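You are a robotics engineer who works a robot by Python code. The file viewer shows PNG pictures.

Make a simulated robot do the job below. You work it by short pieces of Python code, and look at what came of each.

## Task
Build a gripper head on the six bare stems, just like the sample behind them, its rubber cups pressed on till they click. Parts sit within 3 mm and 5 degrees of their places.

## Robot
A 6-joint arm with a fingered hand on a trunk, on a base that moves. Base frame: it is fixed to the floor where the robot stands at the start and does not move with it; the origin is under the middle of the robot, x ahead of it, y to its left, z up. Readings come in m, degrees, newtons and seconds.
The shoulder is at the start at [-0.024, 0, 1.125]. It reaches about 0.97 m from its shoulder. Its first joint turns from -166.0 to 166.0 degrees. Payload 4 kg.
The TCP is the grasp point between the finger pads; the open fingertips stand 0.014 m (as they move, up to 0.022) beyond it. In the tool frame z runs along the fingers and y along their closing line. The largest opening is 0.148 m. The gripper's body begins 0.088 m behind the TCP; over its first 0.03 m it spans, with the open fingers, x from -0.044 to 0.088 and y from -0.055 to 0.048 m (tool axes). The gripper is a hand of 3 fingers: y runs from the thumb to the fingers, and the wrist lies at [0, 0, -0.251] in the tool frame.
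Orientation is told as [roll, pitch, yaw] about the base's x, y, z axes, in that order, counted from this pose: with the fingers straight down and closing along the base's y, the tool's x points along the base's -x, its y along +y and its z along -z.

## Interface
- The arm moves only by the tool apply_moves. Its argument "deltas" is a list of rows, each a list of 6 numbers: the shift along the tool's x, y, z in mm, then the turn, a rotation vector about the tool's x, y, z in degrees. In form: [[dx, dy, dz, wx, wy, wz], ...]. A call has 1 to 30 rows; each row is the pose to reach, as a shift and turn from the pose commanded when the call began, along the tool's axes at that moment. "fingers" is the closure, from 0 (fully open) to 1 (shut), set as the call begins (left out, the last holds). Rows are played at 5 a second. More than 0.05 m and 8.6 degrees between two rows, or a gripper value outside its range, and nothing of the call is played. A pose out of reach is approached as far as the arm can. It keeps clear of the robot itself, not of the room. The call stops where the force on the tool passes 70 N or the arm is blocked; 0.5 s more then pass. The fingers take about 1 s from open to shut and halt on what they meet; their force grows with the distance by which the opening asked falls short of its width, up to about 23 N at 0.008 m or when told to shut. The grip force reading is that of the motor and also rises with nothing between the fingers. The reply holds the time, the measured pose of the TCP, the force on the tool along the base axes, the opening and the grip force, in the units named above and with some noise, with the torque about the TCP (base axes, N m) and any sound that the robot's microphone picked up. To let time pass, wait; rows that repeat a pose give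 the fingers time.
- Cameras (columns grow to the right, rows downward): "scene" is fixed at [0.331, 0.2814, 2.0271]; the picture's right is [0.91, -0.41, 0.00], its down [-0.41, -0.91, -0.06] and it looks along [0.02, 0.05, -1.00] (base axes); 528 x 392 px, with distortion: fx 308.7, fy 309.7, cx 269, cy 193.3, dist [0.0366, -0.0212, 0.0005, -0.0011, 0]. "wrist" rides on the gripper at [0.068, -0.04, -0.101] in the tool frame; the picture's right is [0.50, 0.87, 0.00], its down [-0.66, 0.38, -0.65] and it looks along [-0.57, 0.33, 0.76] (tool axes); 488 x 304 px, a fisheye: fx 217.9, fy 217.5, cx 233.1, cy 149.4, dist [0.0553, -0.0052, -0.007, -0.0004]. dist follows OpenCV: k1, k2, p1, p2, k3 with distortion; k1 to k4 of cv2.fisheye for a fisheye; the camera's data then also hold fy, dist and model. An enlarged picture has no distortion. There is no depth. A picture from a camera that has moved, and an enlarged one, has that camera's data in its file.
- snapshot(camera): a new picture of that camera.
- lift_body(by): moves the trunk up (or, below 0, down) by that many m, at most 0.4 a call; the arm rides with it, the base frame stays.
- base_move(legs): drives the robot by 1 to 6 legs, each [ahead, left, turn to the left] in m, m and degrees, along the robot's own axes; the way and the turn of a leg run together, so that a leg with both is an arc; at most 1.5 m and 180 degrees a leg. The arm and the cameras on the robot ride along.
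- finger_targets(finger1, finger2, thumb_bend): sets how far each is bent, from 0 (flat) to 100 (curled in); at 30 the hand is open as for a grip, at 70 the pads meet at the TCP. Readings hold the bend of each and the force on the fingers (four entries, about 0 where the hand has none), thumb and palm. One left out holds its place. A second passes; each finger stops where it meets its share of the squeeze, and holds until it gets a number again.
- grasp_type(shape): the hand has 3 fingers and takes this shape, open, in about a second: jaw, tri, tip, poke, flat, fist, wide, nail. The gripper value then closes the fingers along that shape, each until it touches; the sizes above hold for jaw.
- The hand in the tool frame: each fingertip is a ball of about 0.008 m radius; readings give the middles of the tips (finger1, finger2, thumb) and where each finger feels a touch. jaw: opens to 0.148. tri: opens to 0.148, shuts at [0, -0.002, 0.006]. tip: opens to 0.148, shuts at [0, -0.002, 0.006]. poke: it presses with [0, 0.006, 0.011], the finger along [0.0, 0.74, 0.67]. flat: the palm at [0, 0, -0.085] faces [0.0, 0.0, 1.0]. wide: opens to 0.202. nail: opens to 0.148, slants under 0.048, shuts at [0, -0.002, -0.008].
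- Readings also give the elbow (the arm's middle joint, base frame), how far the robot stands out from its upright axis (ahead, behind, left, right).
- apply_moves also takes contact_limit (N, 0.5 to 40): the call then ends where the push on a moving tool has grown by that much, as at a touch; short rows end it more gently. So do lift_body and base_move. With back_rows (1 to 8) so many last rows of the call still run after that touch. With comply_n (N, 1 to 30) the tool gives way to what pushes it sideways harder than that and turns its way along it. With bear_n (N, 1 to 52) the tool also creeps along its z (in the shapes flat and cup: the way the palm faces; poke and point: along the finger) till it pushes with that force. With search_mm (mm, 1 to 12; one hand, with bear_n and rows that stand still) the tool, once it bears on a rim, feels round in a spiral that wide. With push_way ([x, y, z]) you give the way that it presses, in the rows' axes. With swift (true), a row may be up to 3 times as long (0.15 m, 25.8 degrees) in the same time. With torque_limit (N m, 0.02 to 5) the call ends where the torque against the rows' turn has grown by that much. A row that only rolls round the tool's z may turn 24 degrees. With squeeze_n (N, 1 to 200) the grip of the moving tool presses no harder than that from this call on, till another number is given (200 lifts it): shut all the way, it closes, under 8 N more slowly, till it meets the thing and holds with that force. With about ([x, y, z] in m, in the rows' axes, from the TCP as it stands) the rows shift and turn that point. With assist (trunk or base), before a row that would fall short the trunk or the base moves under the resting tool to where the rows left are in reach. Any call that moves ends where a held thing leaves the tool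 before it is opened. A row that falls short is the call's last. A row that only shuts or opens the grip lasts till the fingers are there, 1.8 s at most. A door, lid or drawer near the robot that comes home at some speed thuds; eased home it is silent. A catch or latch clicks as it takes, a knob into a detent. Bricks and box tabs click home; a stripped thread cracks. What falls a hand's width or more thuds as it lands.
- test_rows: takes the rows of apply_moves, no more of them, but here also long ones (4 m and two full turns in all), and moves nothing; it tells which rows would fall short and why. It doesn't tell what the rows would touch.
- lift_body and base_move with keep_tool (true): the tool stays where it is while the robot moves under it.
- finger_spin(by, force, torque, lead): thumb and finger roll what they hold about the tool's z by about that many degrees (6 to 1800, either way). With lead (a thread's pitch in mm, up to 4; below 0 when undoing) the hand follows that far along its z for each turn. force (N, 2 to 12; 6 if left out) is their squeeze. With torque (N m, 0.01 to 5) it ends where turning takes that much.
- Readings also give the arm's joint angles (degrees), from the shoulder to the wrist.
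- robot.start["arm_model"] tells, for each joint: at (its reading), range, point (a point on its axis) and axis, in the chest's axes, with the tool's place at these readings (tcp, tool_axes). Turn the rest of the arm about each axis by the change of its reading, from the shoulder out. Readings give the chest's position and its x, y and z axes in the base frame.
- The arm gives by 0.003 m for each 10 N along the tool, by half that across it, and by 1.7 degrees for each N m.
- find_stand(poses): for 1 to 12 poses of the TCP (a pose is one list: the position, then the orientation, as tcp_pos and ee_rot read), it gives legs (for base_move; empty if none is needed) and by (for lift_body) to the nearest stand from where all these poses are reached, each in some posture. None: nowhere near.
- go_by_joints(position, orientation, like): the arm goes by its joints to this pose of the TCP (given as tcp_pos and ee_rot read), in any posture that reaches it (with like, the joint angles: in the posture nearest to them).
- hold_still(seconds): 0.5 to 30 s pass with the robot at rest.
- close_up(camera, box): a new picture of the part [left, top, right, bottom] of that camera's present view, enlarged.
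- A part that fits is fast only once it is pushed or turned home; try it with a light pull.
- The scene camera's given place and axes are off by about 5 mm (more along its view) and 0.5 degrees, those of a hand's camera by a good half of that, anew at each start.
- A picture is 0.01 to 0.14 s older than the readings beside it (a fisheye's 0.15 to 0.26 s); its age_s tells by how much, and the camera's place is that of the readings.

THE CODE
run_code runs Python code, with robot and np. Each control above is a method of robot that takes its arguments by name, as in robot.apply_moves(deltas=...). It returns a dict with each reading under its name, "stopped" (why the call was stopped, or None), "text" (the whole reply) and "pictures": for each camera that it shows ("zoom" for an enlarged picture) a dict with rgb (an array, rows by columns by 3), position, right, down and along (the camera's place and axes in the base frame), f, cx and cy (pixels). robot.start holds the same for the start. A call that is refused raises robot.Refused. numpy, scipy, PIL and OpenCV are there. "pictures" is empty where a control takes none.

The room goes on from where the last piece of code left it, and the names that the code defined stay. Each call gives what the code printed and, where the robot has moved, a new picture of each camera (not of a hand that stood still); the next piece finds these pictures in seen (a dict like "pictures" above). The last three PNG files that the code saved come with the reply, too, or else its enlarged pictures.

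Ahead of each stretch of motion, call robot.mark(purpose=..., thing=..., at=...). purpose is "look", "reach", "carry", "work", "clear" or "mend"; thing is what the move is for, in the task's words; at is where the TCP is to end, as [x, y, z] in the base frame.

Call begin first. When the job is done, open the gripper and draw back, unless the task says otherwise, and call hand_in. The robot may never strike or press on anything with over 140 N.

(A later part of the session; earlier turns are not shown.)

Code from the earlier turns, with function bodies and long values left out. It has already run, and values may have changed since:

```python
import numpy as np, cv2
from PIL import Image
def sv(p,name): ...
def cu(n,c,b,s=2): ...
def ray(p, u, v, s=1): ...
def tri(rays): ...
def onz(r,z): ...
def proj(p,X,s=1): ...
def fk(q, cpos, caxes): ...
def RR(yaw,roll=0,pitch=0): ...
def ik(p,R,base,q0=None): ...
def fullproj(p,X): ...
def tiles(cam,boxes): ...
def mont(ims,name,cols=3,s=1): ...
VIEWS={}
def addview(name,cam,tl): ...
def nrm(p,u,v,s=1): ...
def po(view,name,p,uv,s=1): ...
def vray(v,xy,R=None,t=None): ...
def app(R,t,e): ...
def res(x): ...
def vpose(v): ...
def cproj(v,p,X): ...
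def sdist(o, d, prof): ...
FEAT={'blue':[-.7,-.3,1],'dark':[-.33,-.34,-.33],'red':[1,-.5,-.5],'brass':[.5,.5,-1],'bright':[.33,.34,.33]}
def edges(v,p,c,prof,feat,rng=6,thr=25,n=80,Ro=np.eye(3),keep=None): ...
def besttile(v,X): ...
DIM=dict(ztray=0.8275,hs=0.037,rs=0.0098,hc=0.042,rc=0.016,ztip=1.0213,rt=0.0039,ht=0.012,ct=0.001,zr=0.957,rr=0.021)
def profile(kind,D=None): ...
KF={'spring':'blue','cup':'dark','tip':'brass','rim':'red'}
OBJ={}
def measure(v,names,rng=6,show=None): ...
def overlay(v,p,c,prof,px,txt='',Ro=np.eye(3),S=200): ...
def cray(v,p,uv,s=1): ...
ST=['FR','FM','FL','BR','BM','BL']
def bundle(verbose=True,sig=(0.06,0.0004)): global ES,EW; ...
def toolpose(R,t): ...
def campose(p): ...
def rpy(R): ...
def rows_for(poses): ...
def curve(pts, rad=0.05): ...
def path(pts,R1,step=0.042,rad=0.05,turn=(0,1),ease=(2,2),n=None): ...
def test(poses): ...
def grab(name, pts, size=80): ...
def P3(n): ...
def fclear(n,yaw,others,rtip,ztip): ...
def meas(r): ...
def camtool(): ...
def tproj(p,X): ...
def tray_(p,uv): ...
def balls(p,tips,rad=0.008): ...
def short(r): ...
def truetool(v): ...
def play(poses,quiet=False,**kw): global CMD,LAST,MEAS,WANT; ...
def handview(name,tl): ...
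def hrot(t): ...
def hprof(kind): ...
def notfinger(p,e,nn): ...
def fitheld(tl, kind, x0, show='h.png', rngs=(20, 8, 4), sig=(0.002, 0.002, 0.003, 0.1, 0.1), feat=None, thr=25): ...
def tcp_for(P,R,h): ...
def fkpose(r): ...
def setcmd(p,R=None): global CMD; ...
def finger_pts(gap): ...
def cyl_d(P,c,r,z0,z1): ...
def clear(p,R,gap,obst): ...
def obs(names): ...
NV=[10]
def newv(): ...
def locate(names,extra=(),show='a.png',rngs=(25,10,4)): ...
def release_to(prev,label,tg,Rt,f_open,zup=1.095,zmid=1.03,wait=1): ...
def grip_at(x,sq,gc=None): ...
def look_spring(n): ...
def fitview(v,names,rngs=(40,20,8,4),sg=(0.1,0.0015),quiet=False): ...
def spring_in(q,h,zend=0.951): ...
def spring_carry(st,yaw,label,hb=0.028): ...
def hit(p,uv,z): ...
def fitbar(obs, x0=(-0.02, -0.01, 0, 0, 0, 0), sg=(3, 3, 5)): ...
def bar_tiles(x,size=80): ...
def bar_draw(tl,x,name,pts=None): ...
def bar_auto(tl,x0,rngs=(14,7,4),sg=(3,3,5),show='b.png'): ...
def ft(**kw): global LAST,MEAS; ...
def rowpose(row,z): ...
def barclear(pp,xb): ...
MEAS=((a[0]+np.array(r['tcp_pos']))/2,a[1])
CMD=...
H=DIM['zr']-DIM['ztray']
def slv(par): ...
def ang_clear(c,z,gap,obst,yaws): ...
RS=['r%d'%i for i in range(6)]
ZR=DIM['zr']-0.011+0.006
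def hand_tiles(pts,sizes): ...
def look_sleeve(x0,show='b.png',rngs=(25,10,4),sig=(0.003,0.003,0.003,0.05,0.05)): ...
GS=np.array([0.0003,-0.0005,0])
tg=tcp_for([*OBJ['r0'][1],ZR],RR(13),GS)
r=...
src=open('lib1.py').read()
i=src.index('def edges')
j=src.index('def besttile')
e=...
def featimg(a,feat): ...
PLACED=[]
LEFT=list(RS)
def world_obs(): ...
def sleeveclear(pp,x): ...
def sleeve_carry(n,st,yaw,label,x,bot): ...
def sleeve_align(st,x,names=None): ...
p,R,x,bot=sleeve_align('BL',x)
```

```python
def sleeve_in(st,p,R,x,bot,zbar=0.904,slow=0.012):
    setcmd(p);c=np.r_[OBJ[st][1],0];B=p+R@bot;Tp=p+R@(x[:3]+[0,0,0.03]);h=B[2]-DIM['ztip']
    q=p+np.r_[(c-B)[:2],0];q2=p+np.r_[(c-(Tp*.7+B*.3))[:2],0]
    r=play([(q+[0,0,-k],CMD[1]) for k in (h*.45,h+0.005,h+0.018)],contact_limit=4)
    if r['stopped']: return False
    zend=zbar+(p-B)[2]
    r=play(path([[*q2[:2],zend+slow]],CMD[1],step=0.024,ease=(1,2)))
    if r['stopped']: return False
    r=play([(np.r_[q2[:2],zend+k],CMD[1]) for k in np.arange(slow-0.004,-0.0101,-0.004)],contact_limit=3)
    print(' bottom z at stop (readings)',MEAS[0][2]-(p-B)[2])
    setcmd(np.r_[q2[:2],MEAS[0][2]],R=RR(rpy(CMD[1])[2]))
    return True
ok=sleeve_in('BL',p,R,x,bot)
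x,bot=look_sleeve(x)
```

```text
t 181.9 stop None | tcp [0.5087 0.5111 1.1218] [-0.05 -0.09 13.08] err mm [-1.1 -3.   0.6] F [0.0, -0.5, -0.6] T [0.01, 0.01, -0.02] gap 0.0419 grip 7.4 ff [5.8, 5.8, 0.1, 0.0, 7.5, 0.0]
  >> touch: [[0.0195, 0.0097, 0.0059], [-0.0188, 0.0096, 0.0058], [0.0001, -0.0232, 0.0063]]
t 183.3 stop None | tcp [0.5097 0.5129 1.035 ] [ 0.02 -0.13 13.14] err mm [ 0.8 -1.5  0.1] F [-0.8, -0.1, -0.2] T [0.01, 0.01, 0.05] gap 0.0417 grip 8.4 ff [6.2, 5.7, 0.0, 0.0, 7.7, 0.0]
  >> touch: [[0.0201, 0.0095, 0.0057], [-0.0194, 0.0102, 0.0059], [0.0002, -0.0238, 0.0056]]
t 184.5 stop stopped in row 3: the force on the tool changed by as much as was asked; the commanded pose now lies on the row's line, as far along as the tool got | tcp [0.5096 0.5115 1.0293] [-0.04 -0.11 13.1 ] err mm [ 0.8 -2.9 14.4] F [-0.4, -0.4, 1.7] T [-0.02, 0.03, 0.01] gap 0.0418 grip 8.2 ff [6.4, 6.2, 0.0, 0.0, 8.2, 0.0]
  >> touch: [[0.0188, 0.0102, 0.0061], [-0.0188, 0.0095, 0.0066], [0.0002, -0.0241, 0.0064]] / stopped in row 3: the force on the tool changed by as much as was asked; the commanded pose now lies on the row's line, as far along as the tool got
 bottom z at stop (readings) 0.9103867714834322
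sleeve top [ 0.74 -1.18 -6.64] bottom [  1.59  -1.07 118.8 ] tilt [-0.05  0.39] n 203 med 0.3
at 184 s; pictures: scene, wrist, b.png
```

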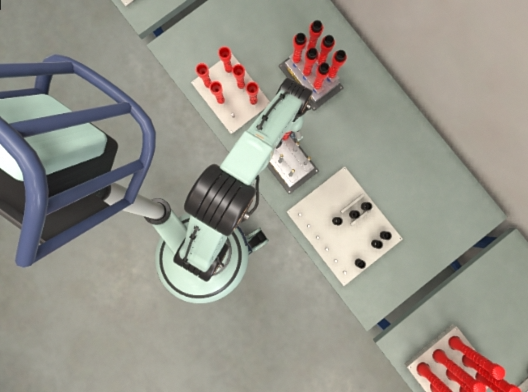

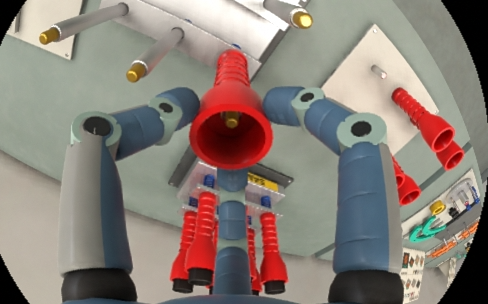

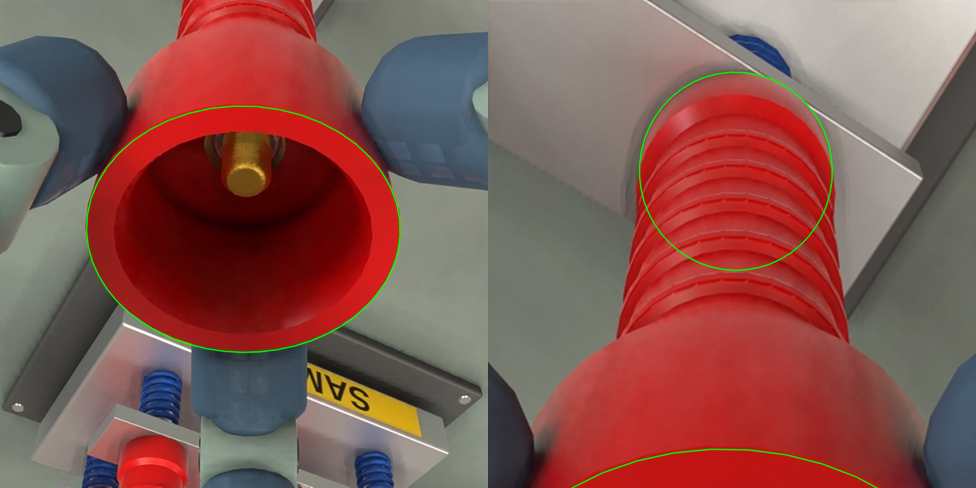

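```python
def sleeve_next(prev,st_prev,n,label,yaw,c=0.615):
    PLACED.append(st_prev)
    Rt=RR(yaw);tg=tcp_for([*OBJ[n][1],ZR-0.001],Rt,GS)
    robot.mark(purpose='clear',thing=prev,at=[float(CMD[0][0]),float(CMD[0][1]),1.07])
    play([CMD],fingers=c)
    robot.mark(purpose='reach',thing=label,at=[float(v) for v in tg])
    a=CMD[0];u=np.r_[tg[:2]-a[:2],0];L=np.linalg.norm(u);u/=L
    pp=path([[*a[:2],1.085],np.r_[tg[:2],1.08]-u*0.06,[*tg[:2],1.03],tg],Rt,rad=0.03,turn=(0.15,0.75),ease=(2,3.5),step=0.038)
    ob=[o for o in world_obs()];cl=[round(clear(p,R,0.058,ob)*1000) for p,R in pp];print(cl)
    t=robot.test_rows(deltas=rows_for(pp))['text'];assert t.startswith('every row') and min(cl)>2,t
    r=play(pp)
    x,bot=look_sleeve([0,0,-0.005,0,0],show='a.png',rngs=(35,15,6,4))
    return r,x,bot
def sleeve_grip(x):
    d=x[:2]-GS[:2]
    if np.linalg.norm(d)>0.0013:
        P=(CMD[0]+CMD[1]@np.r_[d,0],CMD[1]);r=play([P]*6,fingers=1.0,squeeze_n=7.9)
    else: r=play([CMD],fingers=1.0,squeeze_n=7.9)
    assert min(r['finger forces'][i] for i in (0,1,4))>2
    return look_sleeve(np.r_[GS[:2],x[2]-0.002,0,0])
r,x,bot=sleeve_next('first red sleeve','BL','r3','second red sleeve',13)
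if not r['stopped'] and np.linalg.norm(x[:2])<0.004: x,bot=sleeve_grip(x)
```

```text
t 185.4 stop None | tcp [0.5098 0.5116 1.0289] [-0.04 -0.06 13.1 ] err mm [ 0.9 -2.8 -0.3] F [-0.1, 0.9, -1.0] T [0.02, 0.0, 0.0] gap 0.057 grip 0.0 ff [0.0, 0.0, 0.0, 0.0, 0.0, 0.1]
  >> mean force: [-0.36, 0.0, 0.75]
[6, 26, 36, 36, 53, 74, 90, 66, 34, 11, 6, 6]
t 188.3 stop None | tcp [0.471  0.7063 0.9487] [-0.01 -0.1  13.12] err mm [ 0.9 -3.2  1.4] F [1.0, -0.3, -0.5] T [0.03, -0.03, 0.02] gap 0.057 grip 0.0 ff [0.0, 0.0, 0.0, 0.0, 0.1, 0.1]
sleeve top [ 1.71 -1.48 -7.41] bottom [  1.75  -1.37 118.04] tilt [-0.05  0.02] n 213 med 0.42
t 189.6 stop None | tcp [0.468  0.7065 0.9477] [-0.02 -0.08 13.15] err mm [-0.9 -1.8  0.4] F [0.1, -0.2, 0.4] T [0.02, -0.04, -0.02] gap 0.0416 grip 7.3 ff [6.9, 6.7, 0.0, 0.0, 6.1, 0.0]
  >> mean force: [0.0, 0.21, 0.19] / touch: [[0.0194, 0.0109, 0.0062], [-0.0199, 0.0106, 0.0064], [-0.0017, -0.0223, 0.0059]]
sleeve top [-0.2  -0.05 -8.42] bottom [  0.02  -0.44 117.03] tilt [0.18 0.1 ] n 201 med 0.27
at 190 s; pictures: scene, wrist, a.png, b.png
```

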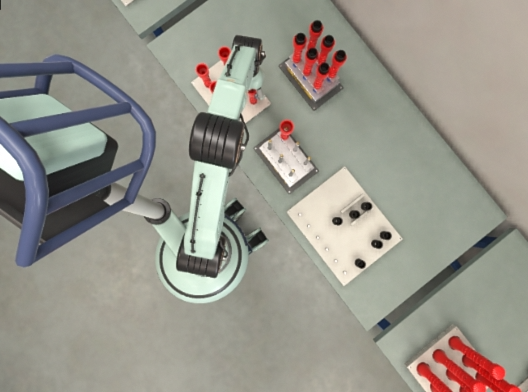

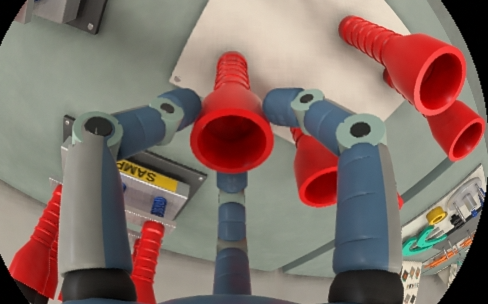

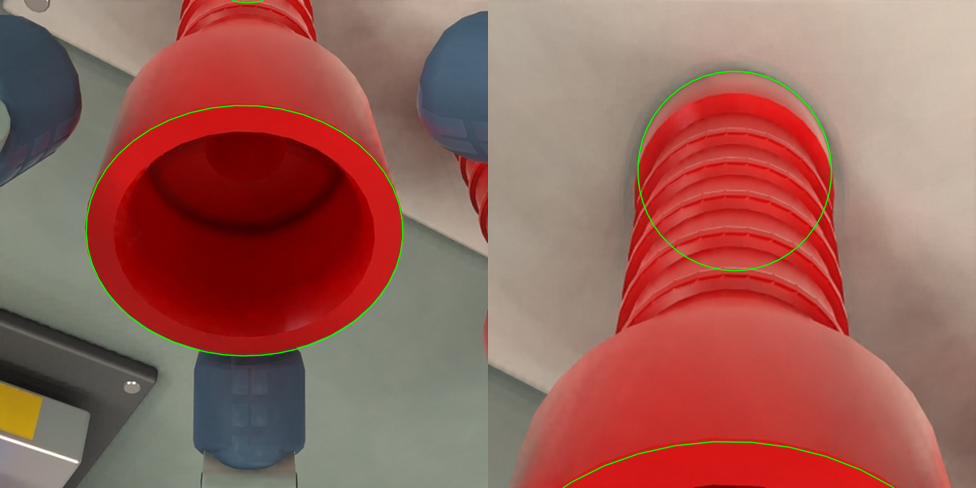

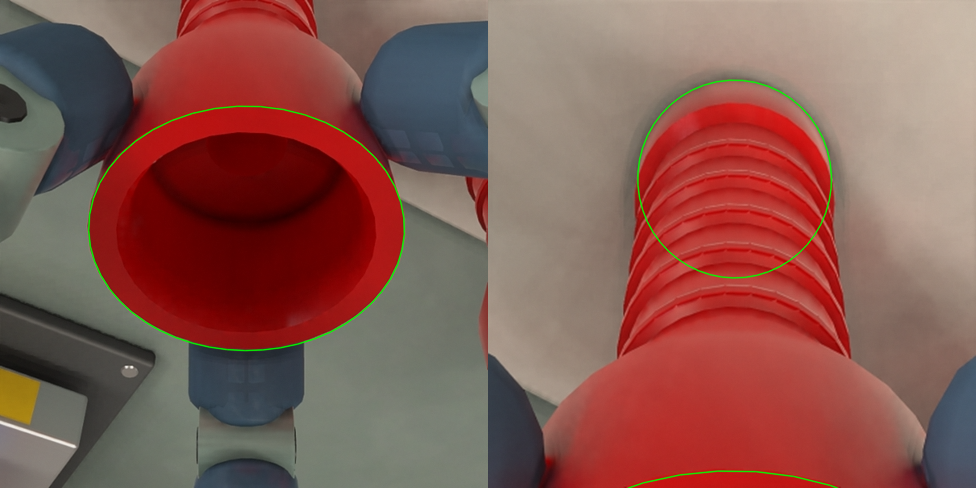

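```python
sleeve_carry('r3','BM',13,'second red sleeve onto the back middle stem',x,bot)
p,R,x,bot=sleeve_align('BM',x)
```

```text
[36, 38, 48, 61, 80, 105, 85, 61, 36, 27, 27, 24, 23, 14]
t 192.9 stop None | tcp [0.5221 0.4514 1.1514] [ 0.   -0.19 13.11] err mm [-0.2 -1.8  0.2] F [-0.7, -0.4, -0.7] T [-0.06, 0.0, 0.01] gap 0.0415 grip 7.5 ff [6.0, 6.7, 0.0, 0.0, 6.6, 0.0]
  >> touch: [[0.0193, 0.0111, 0.0056], [-0.0204, 0.0115, 0.0062], [-0.0008, -0.0233, 0.0065]]
w31 [-0.04  0.06 -0.03] base shift mm [ 0.74  2.1  -0.25] med 0.18
 true [0.5223 0.4538 1.1511] [ 0.05 -0.21 13.18] vs cmd [ 0.   0.7 -0.1] vs fk [ 0.5  3.  -0.7] seen ['FM', 'FL', 'BR']
sleeve top [-0.68  0.1  -8.46] bottom [  0.5   -0.27 116.98] tilt [0.17 0.54] n 212 med 0.27
 correction mm [ 0.1 -0.9  0. ] top-bottom mm [0.7 0.4] height over tip 0.0139
at 193 s; pictures: scene, wrist, a.png, b.png
```

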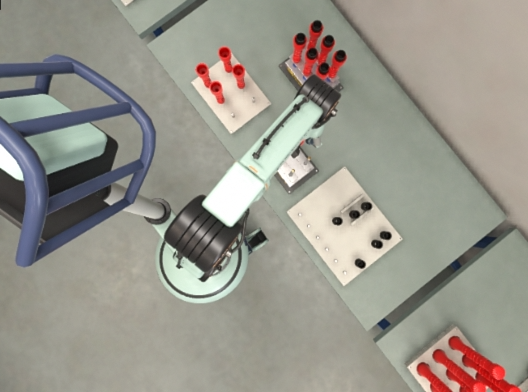

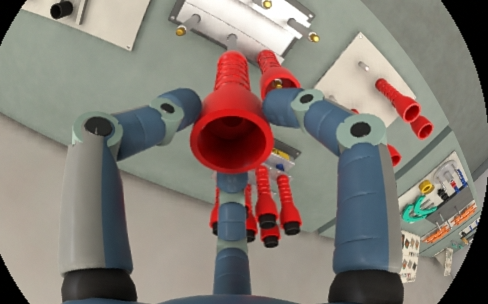

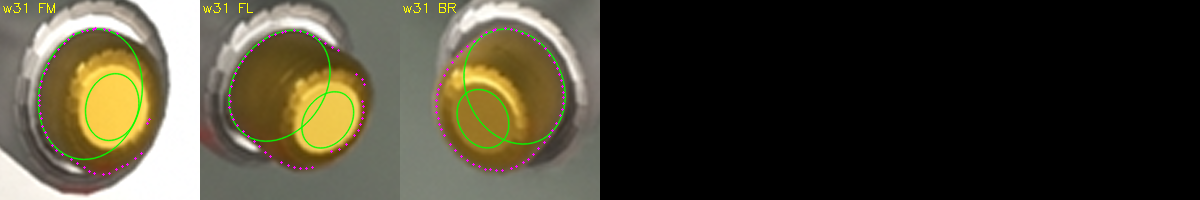

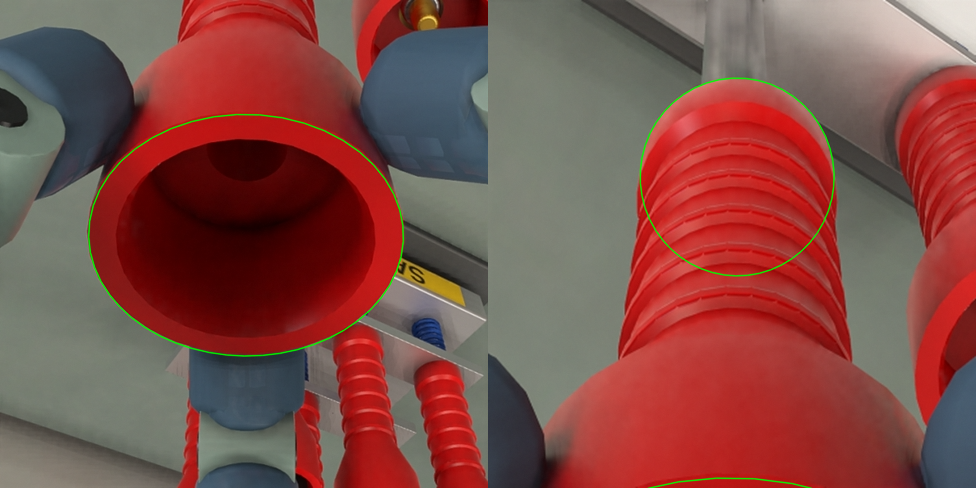

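```python
ok=sleeve_in('BM',p,R,x,bot,zbar=0.909,slow=0.008)
if ok and abs(MEAS[0][2]-bot[2]-0.910)<0.003:
    r,x,bot=sleeve_next('second red sleeve','BM','r4','third red sleeve',13)
    if not r['stopped'] and np.linalg.norm(x[:2])<0.004: x,bot=sleeve_grip(x)
```

```text
t 194.5 stop None | tcp [0.5213 0.4502 1.118 ] [-0.   -0.08 13.08] err mm [-1.1 -2.7 -1.2] F [0.0, 0.3, -1.2] T [0.02, -0.02, 0.0] gap 0.0415 grip 7.7 ff [6.1, 7.2, 0.0, 0.0, 7.0, 0.0]
  >> touch: [[0.0189, 0.0105, 0.0057], [-0.0202, 0.0112, 0.0048], [-0.0015, -0.0226, 0.0058]]
t 195.9 stop None | tcp [0.5214 0.4495 1.0348] [-0.05 -0.12 13.13] err mm [-0.5 -3.1  0.9] F [0.4, -0.8, -0.4] T [0.02, 0.01, -0.02] gap 0.0415 grip 7.9 ff [6.2, 7.2, 0.0, 0.0, 6.9, 0.0]
  >> touch: [[0.0181, 0.0111, 0.005], [-0.0201, 0.0107, 0.005], [-0.0006, -0.0229, 0.0058]]
t 197.1 stop stopped in row 4: the force on the tool changed by as much as was asked; the commanded pose now lies on the row's line, as far along as the tool got | tcp [0.5217 0.4494 1.0265] [ 0.01 -0.16 13.12] err mm [-0.2 -3.1  8.5] F [-1.3, 0.5, 0.2] T [0.02, -0.03, -0.04] gap 0.0423 grip 7.8 ff [6.4, 7.9, 0.0, 0.0, 7.2, 0.1]
  >> touch: [[0.0184, 0.0112, 0.005], [-0.0217, 0.0115, 0.0054], [-0.001, -0.0218, 0.0045]] / stopped in row 4: the force on the tool changed by as much as was asked; the commanded pose now lies on the row's line, as far along as the tool got
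 bottom z at stop (readings) 0.9095485320958823
t 198.2 stop None | tcp [0.5217 0.4494 1.0265] [-0.   -0.1  13.11] err mm [-0.2 -3.1 -0.1] F [0.1, -1.4, -0.1] T [-0.01, -0.01, -0.01] gap 0.0561 grip 0.1 ff [0.1, 0.0, 0.0, 0.0, 0.0, 0.0]
  >> mean force: [-0.23, 0.12, 0.41]
[6, 27, 36, 36, 35, 44, 70, 101, 119, 98, 73, 39, 13, 6, 6]
t 201.6 stop None | tcp [0.453  0.7849 0.9474] [-0.05 -0.33 12.65] err mm [ 1.  -2.7  0.2] F [0.4, -0.2, 0.8] T [-0.01, -0.01, -0.01] gap 0.056 grip 0.1 ff [0.0, 0.0, 0.0, 0.0, 0.0, 0.0]
sleeve top [ 1.46 -1.12 -5.42] bottom [  1.88  -1.09 120.03] tilt [-0.01  0.19] n 236 med 0.59
t 202.8 stop None | tcp [0.4516 0.7835 0.9467] [-0.04 -0.31 12.7 ] err mm [ 0.6 -3.2 -0.6] F [0.6, -0.4, 0.3] T [0.04, 0.02, -0.01] gap 0.0419 grip 8.1 ff [6.5, 6.2, 0.1, 0.0, 6.2, 0.1]
  >> mean force: [-0.03, -0.01, 0.08] / touch: [[0.0184, 0.0106, 0.006], [-0.0203, 0.0114, 0.0055], [-0.0008, -0.0225, 0.0061]]
sleeve top [ 0.36  0.6  -9.03] bottom [  0.3   -0.53 116.41] tilt [ 0.52 -0.03] n 208 med 0.29
at 203 s; pictures: scene, wrist, a.png, b.png
```

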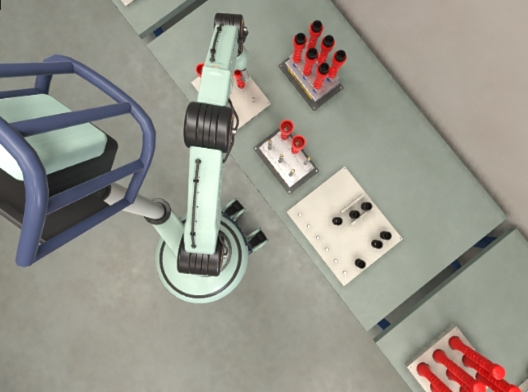

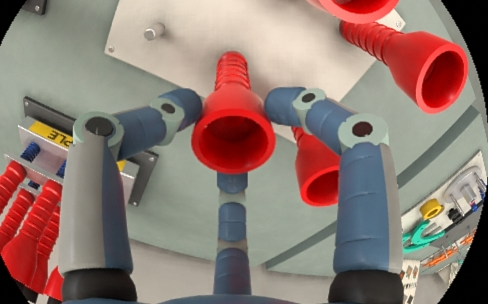

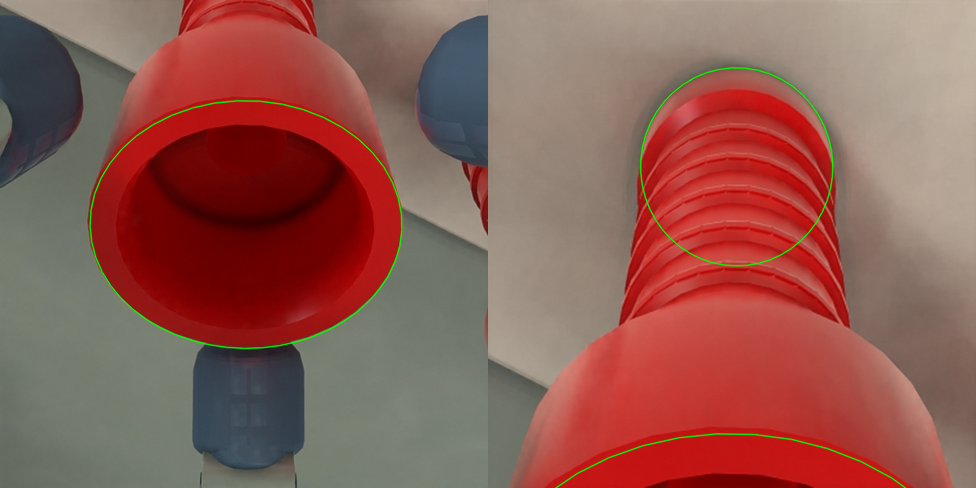

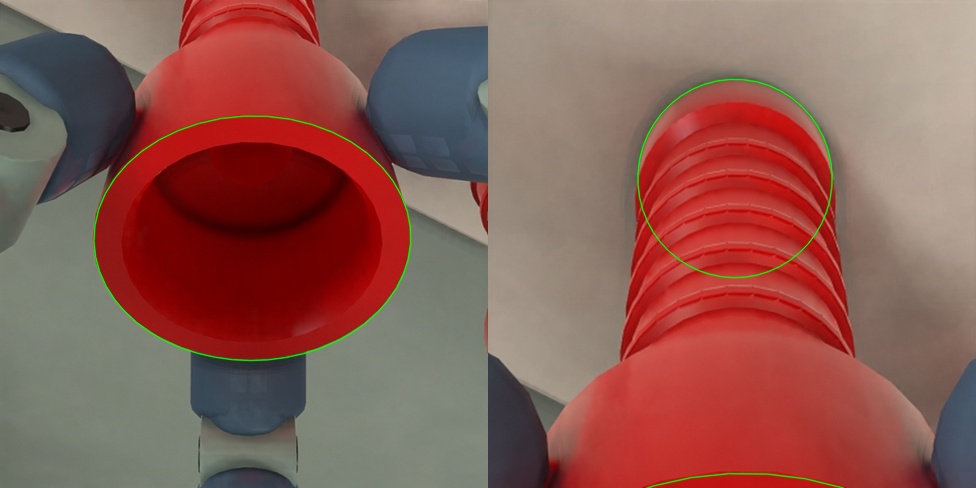

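```python
def sleeve_carry(n,st,yaw,label,x,bot,back=0.16):
    if n in LEFT: LEFT.remove(n)
    Rt=RR(yaw);tg=tcp_for([*OBJ[st][1],DIM['ztip']+0.014],Rt,bot)
    a=CMD[0];u=np.r_[tg[:2]-a[:2],0];L=np.linalg.norm(u);u/=L;zt=1.062+bot[2]
    pts=[[*a[:2],a[2]+0.075],np.r_[tg[:2],zt]-u*min(back,L*0.72),[*tg[:2],zt],tg]
    pp=path(pts,Rt,rad=0.05,turn=(0.15,0.9),ease=(3,3),step=0.038);cl=sleeveclear(pp,x);print(cl)
    t=robot.test_rows(deltas=rows_for(pp))['text']
    assert t.startswith('every row') and min(cl)>9,t
    robot.mark(purpose='carry',thing=label,at=[float(tg[0]),float(tg[1]),1.027])
    return play(pp)
sleeve_carry('r4','BR',13,'third red sleeve onto the back right stem',x,bot,back=0.22)
p,R,x,bot=sleeve_align('BR',x)
```

```text
[35, 38, 50, 65, 75, 94, 120, 103, 74, 45, 28, 28, 28, 28, 25, 23, 14]
t 206.7 stop None | tcp [0.5339 0.3884 1.1508] [-0.03 -0.32 12.68] err mm [-2.5 -4.4  0.2] F [0.5, -0.4, -0.6] T [-0.02, -0.01, 0.02] gap 0.0419 grip 7.8 ff [5.9, 6.8, 0.0, 0.1, 6.3, 0.0]
  >> touch: [[0.0194, 0.0116, 0.006], [-0.0196, 0.012, 0.0043], [-0.0014, -0.0217, 0.0057]]
w32 [-0.04  0.01 -0.01] base shift mm [1.04 2.93 0.08] med 0.25
 true [0.5345 0.3917 1.1508] [-0.03 -0.27 12.67] vs cmd [-1.8 -1.1  0.1] vs fk [0.3 3.2 0.2] seen ['FR', 'FM', 'FL']
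sleeve top [-0.16  0.72 -9.14] bottom [ -0.02  -0.17 116.3 ] tilt [0.41 0.06] n 209 med 0.31
 correction mm [1.1 0.6 0. ] top-bottom mm [-0.6  0.8] height over tip 0.0143
at 207 s; pictures: scene, wrist, a.png, b.png
```

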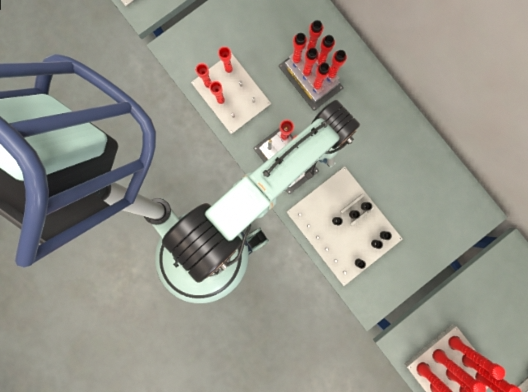

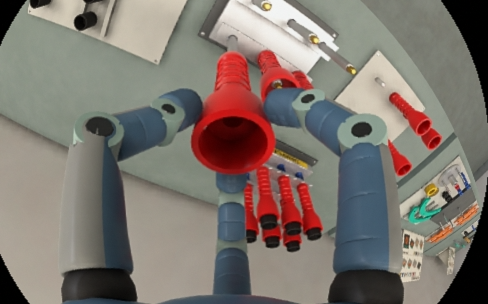

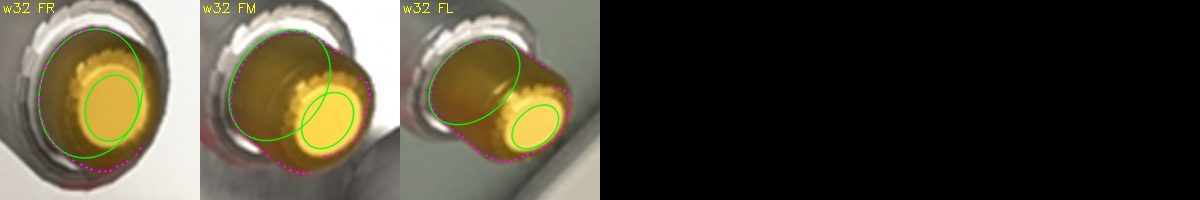

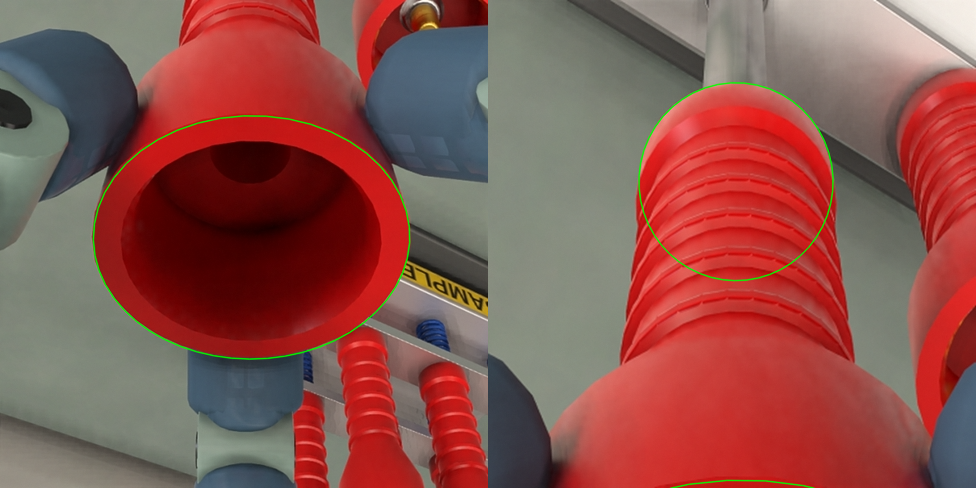

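```python
ok=sleeve_in('BR',p,R,x,bot,zbar=0.909,slow=0.008)
if ok and abs(MEAS[0][2]-bot[2]-0.910)<0.003:
    r,x,bot=sleeve_next('third red sleeve','BR','r1','fourth red sleeve',22)
    if not r['stopped'] and np.linalg.norm(x[:2])<0.004: x,bot=sleeve_grip(x)
```

```text
t 208.5 stop stopped in row 3: the force on the tool changed by as much as was asked; the commanded pose now lies on the row's line, as far along as the tool got | tcp [0.5362 0.3879 1.127 ] [ 0.01 -0.28 12.62] err mm [ 0.6 -4.3  8.4] F [-0.4, -0.3, 0.0] T [-0.01, 0.01, 0.0] gap 0.0421 grip 7.8 ff [7.3, 7.0, 0.0, 0.0, 6.6, 0.0]
  >> touch: [[0.0191, 0.0118, 0.0053], [-0.0195, 0.0129, 0.0048], [-0.0006, -0.0217, 0.0044]] / stopped in row 3: the force on the tool changed by as much as was asked; the commanded pose now lies on the row's line, as far along as the tool got
at 209 s; pictures: scene, wrist
```

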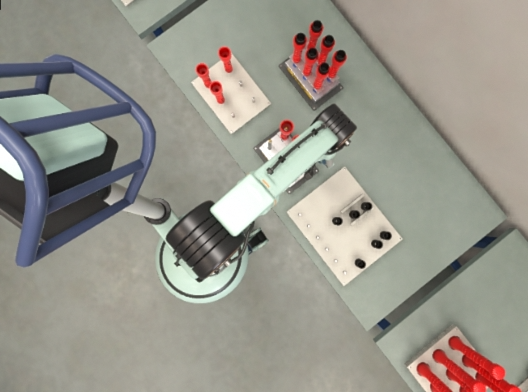

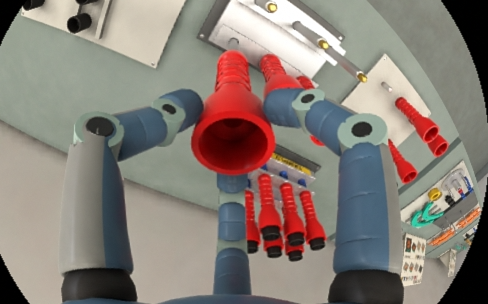

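```python
p,R,x,bot=sleeve_align('BR',x)
```

```text
w33 [-0.01  0.04 -0.06] base shift mm [ 0.31  2.32 -0.7 ] med 0.2
 true [0.5362 0.3913 1.1259] [ 0.02 -0.18 12.62] vs cmd [-0.   3.3 -1. ] vs fk [ 0.8  3.3 -1.5] seen ['FR', 'FM', 'FL']
sleeve top [-0.63  0.99 -9.28] bottom [  1.39  -0.55 116.14] tilt [0.7  0.92] n 215 med 0.3
 correction mm [0.9 1.6 0. ] top-bottom mm [1.3 1.8] height over tip -0.0104
at 209 s; pictures: a.png, b.png
```

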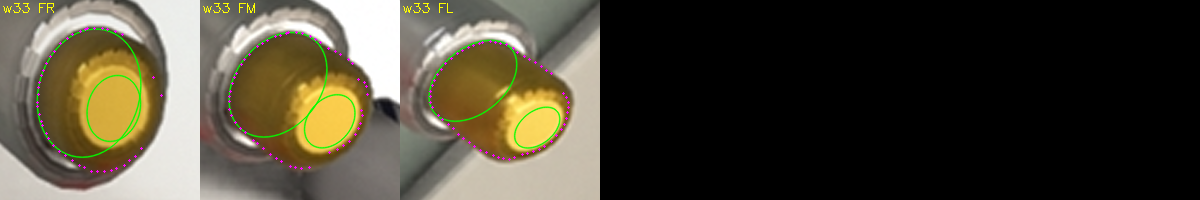

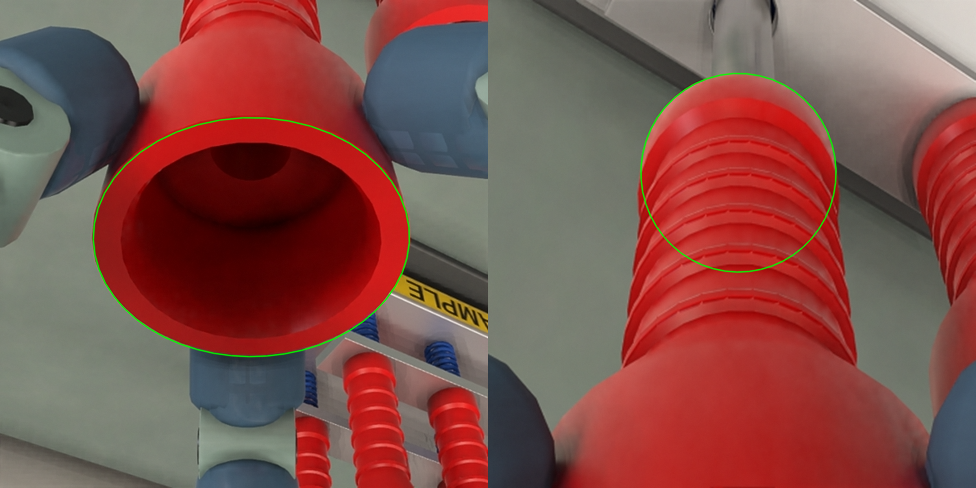

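```python
def sleeve_in(st,p,R,x,bot,zbar=0.909,slow=0.008,resume=False):
    setcmd(p,R=RR(rpy(CMD[1])[2]));c=np.r_[OBJ[st][1],0];B=p+R@bot;Tp=p+R@(x[:3]+[0,0,0.03]);h=B[2]-DIM['ztip']
    q=p+np.r_[(c-B)[:2],0];q2=p+np.r_[(c-(Tp*.7+B*.3))[:2],0]
    ks=(-0.0005,0.0,0.003,0.008) if resume else (h*.45,h+0.005,h+0.018)
    r=play([(q+[0,0,-k],CMD[1]) for k in ks],contact_limit=4)
    if r['stopped']: return False
    zend=zbar+(p-B)[2]
    r=play(path([[*q2[:2],zend+slow]],CMD[1],step=0.024,ease=(1,2)))
    if r['stopped']: return False
    r=play([(np.r_[q2[:2],zend+k],CMD[1]) for k in np.arange(slow-0.004,-0.0101,-0.004)],contact_limit=3)
    print(' bottom z at stop (readings)',MEAS[0][2]-(p-B)[2])
    setcmd(np.r_[q2[:2],MEAS[0][2]],R=RR(rpy(CMD[1])[2]))
    return True
CMD=(CMD[0],RR(13))
ok=sleeve_in('BR',p,R,x,bot,resume=True)
if ok and abs(MEAS[0][2]-bot[2]-0.910)<0.003:
    r,x,bot=sleeve_next('third red sleeve','BR','r1','fourth red sleeve',22)
    if not r['stopped'] and np.linalg.norm(x[:2])<0.004: x,bot=sleeve_grip(x)
```

```text
t 209.7 stop None | tcp [0.5376 0.3917 1.1191] [-0.03 -0.25 12.65] err mm [ 0.5 -1.2  1.2] F [-0.6, 0.2, -0.2] T [0.04, 0.04, 0.02] gap 0.0421 grip 7.8 ff [7.3, 6.8, 0.1, 0.0, 6.6, 0.1]
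  >> touch: [[0.0191, 0.0125, 0.0047], [-0.0192, 0.0131, 0.0051], [-0.0006, -0.022, 0.0049]]
t 211.1 stop None | tcp [0.5356 0.3905 1.0339] [ 0.   -0.28 12.69] err mm [-0.6 -1.1  0.7] F [0.3, -0.8, 0.2] T [-0.03, 0.01, -0.01] gap 0.0415 grip 8.1 ff [6.6, 6.8, 0.0, 0.0, 6.7, 0.0]
  >> touch: [[0.0187, 0.0113, 0.006], [-0.0203, 0.0128, 0.0049], [-0.0004, -0.0225, 0.0044]]
t 212.3 stop stopped in row 4: the force on the tool changed by as much as was asked; the commanded pose now lies on the row's line, as far along as the tool got | tcp [0.5362 0.3906 1.027 ] [ 0.01 -0.27 12.71] err mm [ 0.1 -1.   9.9] F [-0.3, -2.2, 1.8] T [-0.06, 0.03, 0.01] gap 0.0415 grip 8.0 ff [6.7, 6.7, 0.1, 0.0, 7.4, 0.0]
  >> touch: [[0.0193, 0.0104, 0.0063], [-0.0199, 0.0123, 0.0053], [-0.0006, -0.0223, 0.0057]] / stopped in row 4: the force on the tool changed by as much as was asked; the commanded pose now lies on the row's line, as far along as the tool got
 bottom z at stop (readings) 0.9108603476621218
t 213.3 stop None | tcp [0.5361 0.3913 1.0263] [-0.04 -0.31 12.67] err mm [-0.1 -0.3 -0.7] F [0.3, -0.1, -0.9] T [-0.04, 0.01, 0.03] gap 0.0584 grip 0.2 ff [0.0, 0.0, 0.1, 0.0, 0.0, 0.1]
  >> mean force: [-0.4, -0.76, 0.92]
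[6, 27, 36, 37, 35, 37, 41, 61, 87, 117, 118, 98, 72, 39, 13, 6, 6]
t 217.1 stop None | tcp [0.354  0.7646 0.9467] [-0.12  0.01 22.24] err mm [-0.  -0.7 -0.5] F [0.1, 0.0, 0.0] T [0.03, -0.01, -0.01] gap 0.0585 grip 0.0 ff [0.0, 0.0, 0.1, 0.0, 0.1, 0.0]
sleeve top [ 1.39 -2.96 -7.82] bottom [  1.09  -2.79 117.62] tilt [-0.08 -0.14] n 216 med 0.43
t 218.8 stop None | tcp [0.3537 0.7606 0.9467] [-0.15  0.   22.24] err mm [-0.2 -2.  -0.5] F [1.0, 0.1, -0.8] T [0.02, -0.01, 0.01] gap 0.0411 grip 7.7 ff [6.6, 6.6, 0.1, 0.0, 6.2, 0.0]
  >> mean force: [-0.04, 0.16, -0.12] / touch: [[0.0177, 0.0107, 0.0054], [-0.02, 0.0094, 0.0048], [-0.0004, -0.0218, 0.0047]]
sleeve top [ 0.03 -0.29 -9.08] bottom [  0.85   0.28 116.36] tilt [-0.26  0.37] n 199 med 0.27
at 219 s; pictures: scene, wrist, a.png, b.png
```

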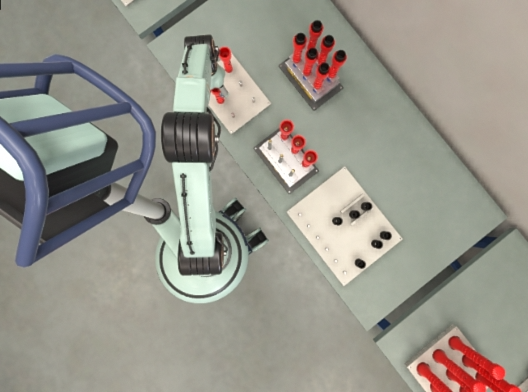

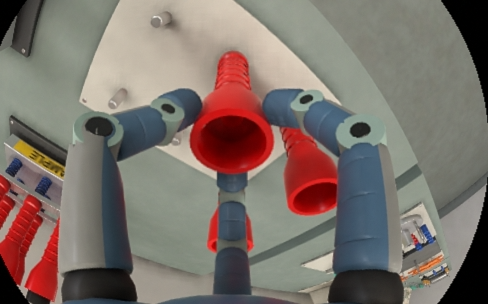

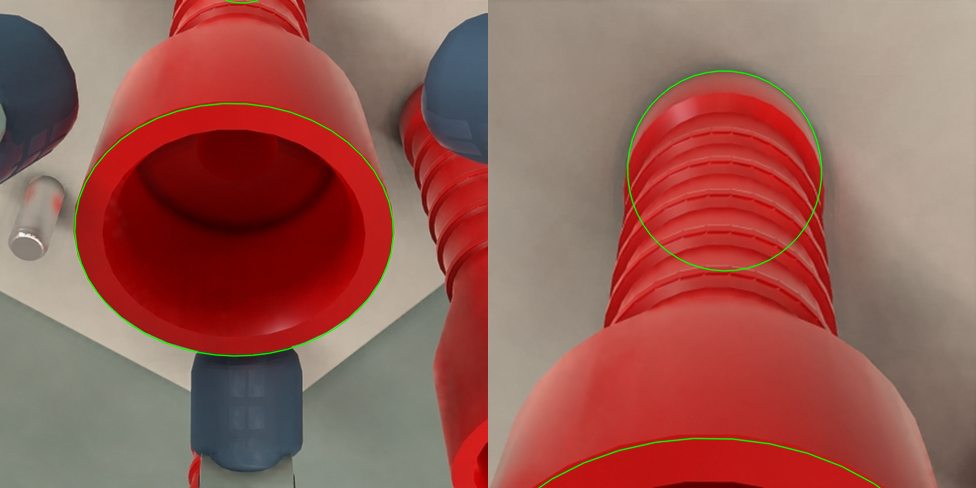

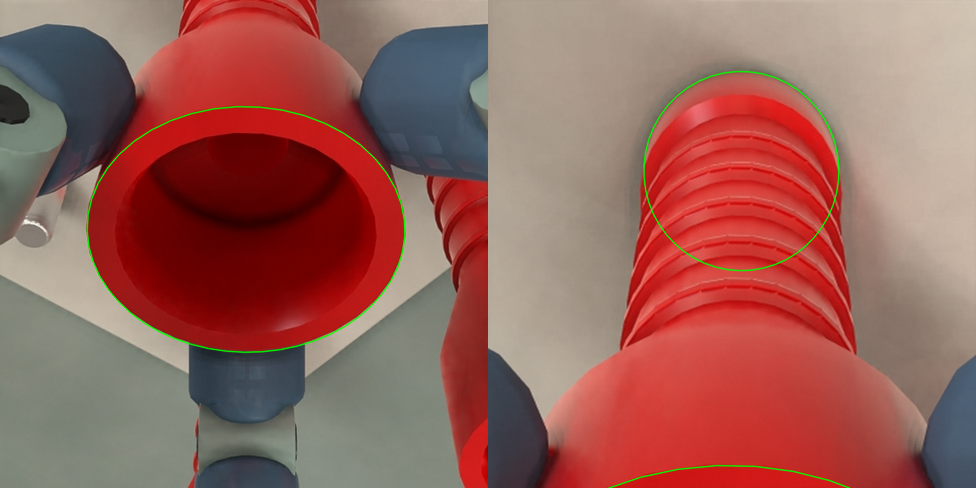

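```python
sleeve_carry('r1','FL',28,'fourth red sleeve onto the front left stem',x,bot,back=0.14)
p,R,x,bot=sleeve_align('FL',x,names=['FM','FR','BR','BM','BL'])
print([round(clear(np.r_[OBJ['FL'][1],1.026],RR(y),0.058,[(OBJ[n][1],DIM['rr'],0.9,1.036) for n in PLACED])*1000) for y in (18,28,38)])
```

```text
[38, 40, 51, 67, 91, 120, 152, 138, 110, 79, 51, 37, 23, 14]
t 222.0 stop None | tcp [0.4413 0.4958 1.1497] [ 0.05 -0.43 28.1 ] err mm [-1.4 -2.2 -0.9] F [-0.4, -0.3, -0.4] T [-0.02, 0.02, 0.0] gap 0.0412 grip 7.6 ff [6.1, 6.5, 0.0, 0.0, 6.7, 0.0]
  >> touch: [[0.0182, 0.0114, 0.0051], [-0.019, 0.0101, 0.0053], [-0.0002, -0.0223, 0.0051]]
w34 [-0.07  0.07 -0.03] base shift mm [0.39 2.78 0.71] med 0.14
 true [0.441  0.4991 1.15  ] [ 0.07 -0.41 28.07] vs cmd [-1.7  1.  -0.5] vs fk [ 0.   3.8 -0.1] seen ['FM', 'FR', 'BR', 'BM']
sleeve top [ 0.19 -0.58 -9.26] bottom [  0.5    0.72 116.17] tilt [-0.59  0.14] n 198 med 0.25
 correction mm [ 0.9 -2.1  0. ] top-bottom mm [ 0.2 -1.6] height over tip 0.0136
[7, 16, 16]
at 222 s; pictures: scene, wrist, a.png, b.png
```

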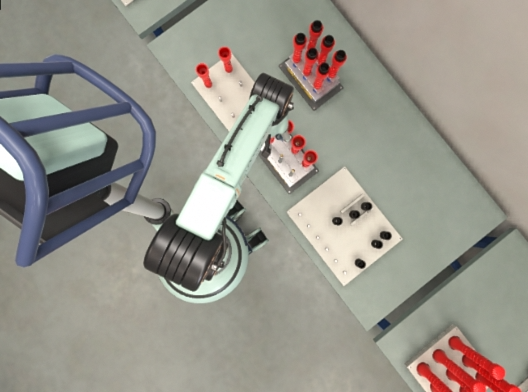

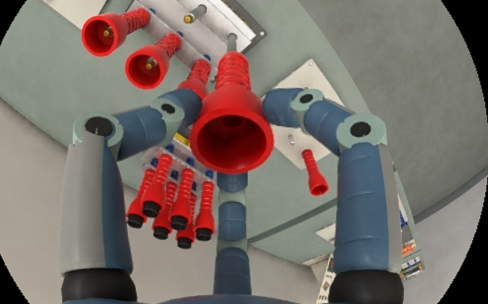

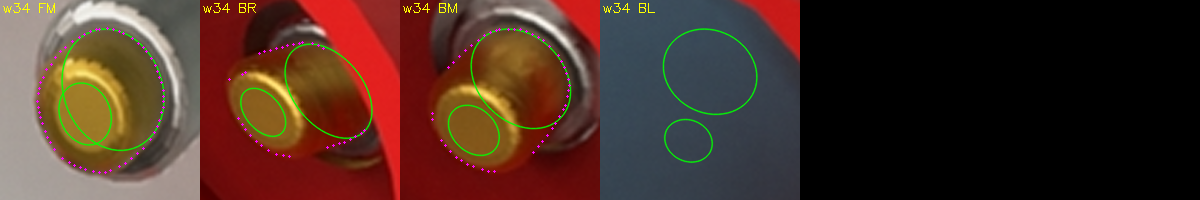

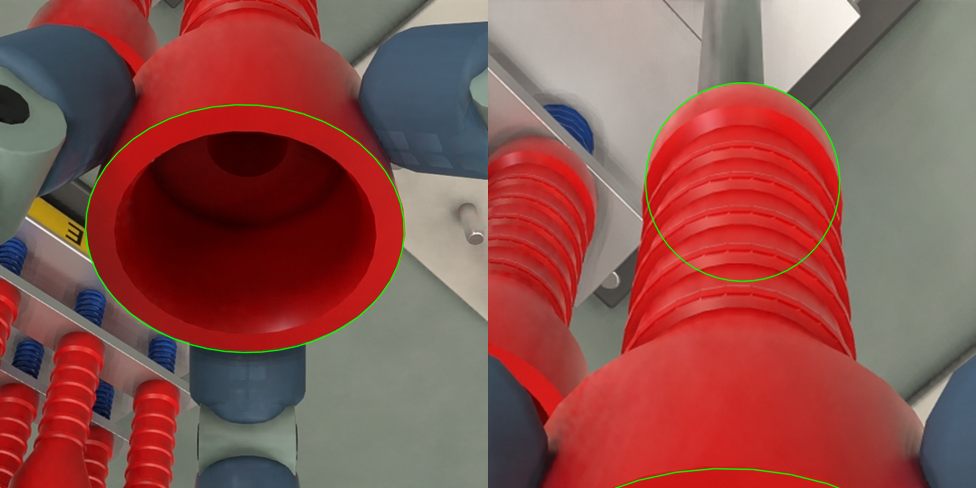

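```python
def sleeve_in2(st,p,R,x,bot,names,zbar=0.909,slow=0.008):
    yaw=rpy(CMD[1])[2];setcmd(p,R=RR(yaw));c=np.r_[OBJ[st][1],0];B=p+R@bot;h=B[2]-DIM['ztip']
    q=p+np.r_[(c-B)[:2],0]
    r=play([(q+[0,0,-k],CMD[1]) for k in (h*.45,h+0.001,h+0.006)],contact_limit=4)
    if r['stopped']: return False,x,bot
    p,R,x,bot=sleeve_align(st,x,names)
    setcmd(p);B=p+R@bot;Tp=p+R@(x[:3]+[0,0,0.03]);d=np.r_[(c-B)[:2],0]
    if np.linalg.norm(d)>0.003: return False,x,bot
    q=p+d;q2=p+np.r_[(c-(Tp*.7+B*.3))[:2],0]
    r=play([(q+[0,0,-k],CMD[1]) for k in (0.002,0.006,0.013)],contact_limit=4)
    if r['stopped']: return False,x,bot
    zend=zbar+(p-B)[2]
    r=play(path([[*q2[:2],zend+slow]],CMD[1],step=0.024,ease=(1,2)))
    if r['stopped']: return False,x,bot
    r=play([(np.r_[q2[:2],zend+k],CMD[1]) for k in np.arange(slow-0.004,-0.0101,-0.004)],contact_limit=3)
    print(' bottom z at stop (readings)',MEAS[0][2]-(p-B)[2])
    setcmd(np.r_[q2[:2],MEAS[0][2]],R=RR(yaw))
    return abs(MEAS[0][2]-bot[2]-0.910)<0.003,x,bot
ok,x,bot=sleeve_in2('FL',p,R,x,bot,['FM','FR','BR','BM','BL'])
if ok:
    r,x,bot=sleeve_next('fourth red sleeve','FL','r5','fifth red sleeve',25)
    if not r['stopped'] and np.linalg.norm(x[:2])<0.004: x,bot=sleeve_grip(x)
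```

```text
t 223.2 stop None | tcp [0.4422 0.4942 1.1296] [ 0.   -0.42 28.15] err mm [ 0.2 -2.8 -0.8] F [0.7, 0.7, -1.0] T [0.01, 0.0, 0.01] gap 0.0412 grip 7.8 ff [6.2, 6.5, 0.1, 0.0, 6.7, 0.1]
  >> touch: [[0.018, 0.0113, 0.0052], [-0.0193, 0.0097, 0.005], [-0.0003, -0.0224, 0.0047]]
Traceback (most recent call last):
  File "code90", line 24, in sleeve_align
    v,T,p,R=locate(names,show='a.png',rngs=(35,15,6,4))
            ~~~~~~^^^^^^^^^^^^^^^^^^^^^^^^^^^^^^^^^^^^^
  File "code26", line 11, in locate
    fitview(v,names,rngs=rngs);measure(v,names,rng=4,show=show)
    ~~~~~~~^^^^^^^^^^^^^^^^^^^
  File "code29", line 11, in fitview
    s=least_squares(f,VIEWS[v].get('e',np.zeros(6))+1e-7,x_scale=0.001);VIEWS[v]['e']=s.x
  File "code29", line 9, in f
    r=np.concatenate([sdist(t-np.r_[OBJ[n][1],0],np.c_[EO[(v,n)],np.ones(len(EO[(v,n)]))]@R.T,profile(OBJ[n][0])) for n in ks])/0.0002/fs
      ~~~~~~~~~~~~~~^^^^^^^^^^^^^^^^^^^^^^^^^^^^^^^^^^^^^^^^^^^^^^^^^^^^^^^^^^^^^^^^^^^^^^^^^^^^^^^^^^^^^^^^^^^^^^^^^^^^^^^^^^^
ValueError: need at least one array to concatenate
at 223 s; pictures: scene, wrist, 710_zoom.png, 711_zoom.png, 712_zoom.png
```

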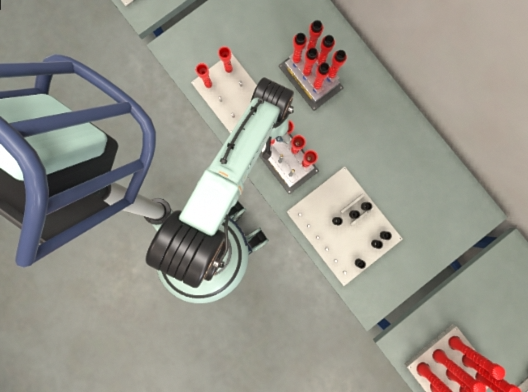

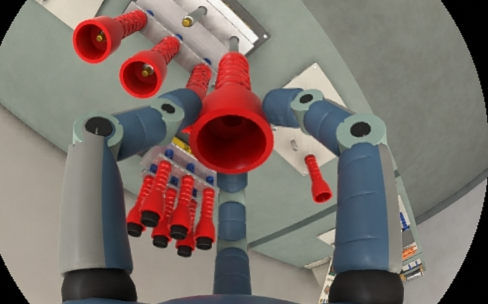

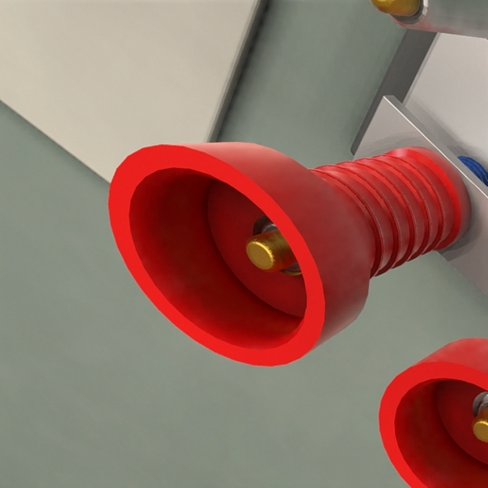

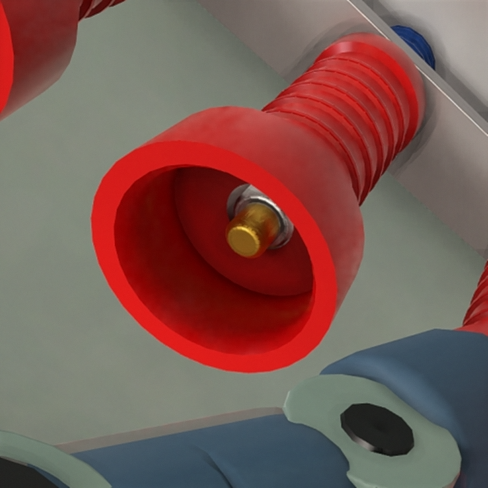

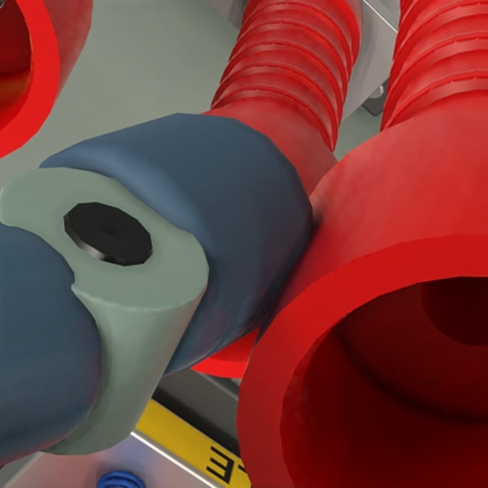

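```python
import inspect
s=robot.snapshot(camera='wrist')['pictures']['wrist']
Image.fromarray(s['rgb']).resize((976,608),Image.LANCZOS).save('w.png')
v='w%d'%NV[0];print(v,VIEWS[v].keys(),VIEWS[v].get('e'))
names=['FM','FR','BL','BM','BR']
v=newv();T=grab(v,[P3(n) for n in names]);mont(T,'a.png',3)
print(profile('tip'),OBJ['FM'])
```

```text
w35 dict_keys(['cam', 'R', 't', 'tiles', 'e']) [ 0.0002 -0.0008 -0.0003 -0.002  -0.0001 -0.0014]
[(np.float64(1.0086195499731998), np.float64(0.0037985412986285493)), (np.float64(1.0182852682351446), np.float64(0.0037985412986285493)), (np.float64(1.0202230906194454), np.float64(0.0018607189143278297))] ('tip', array([0.4558, 0.4373]))
at 223 s; pictures: w.png, a.png
```

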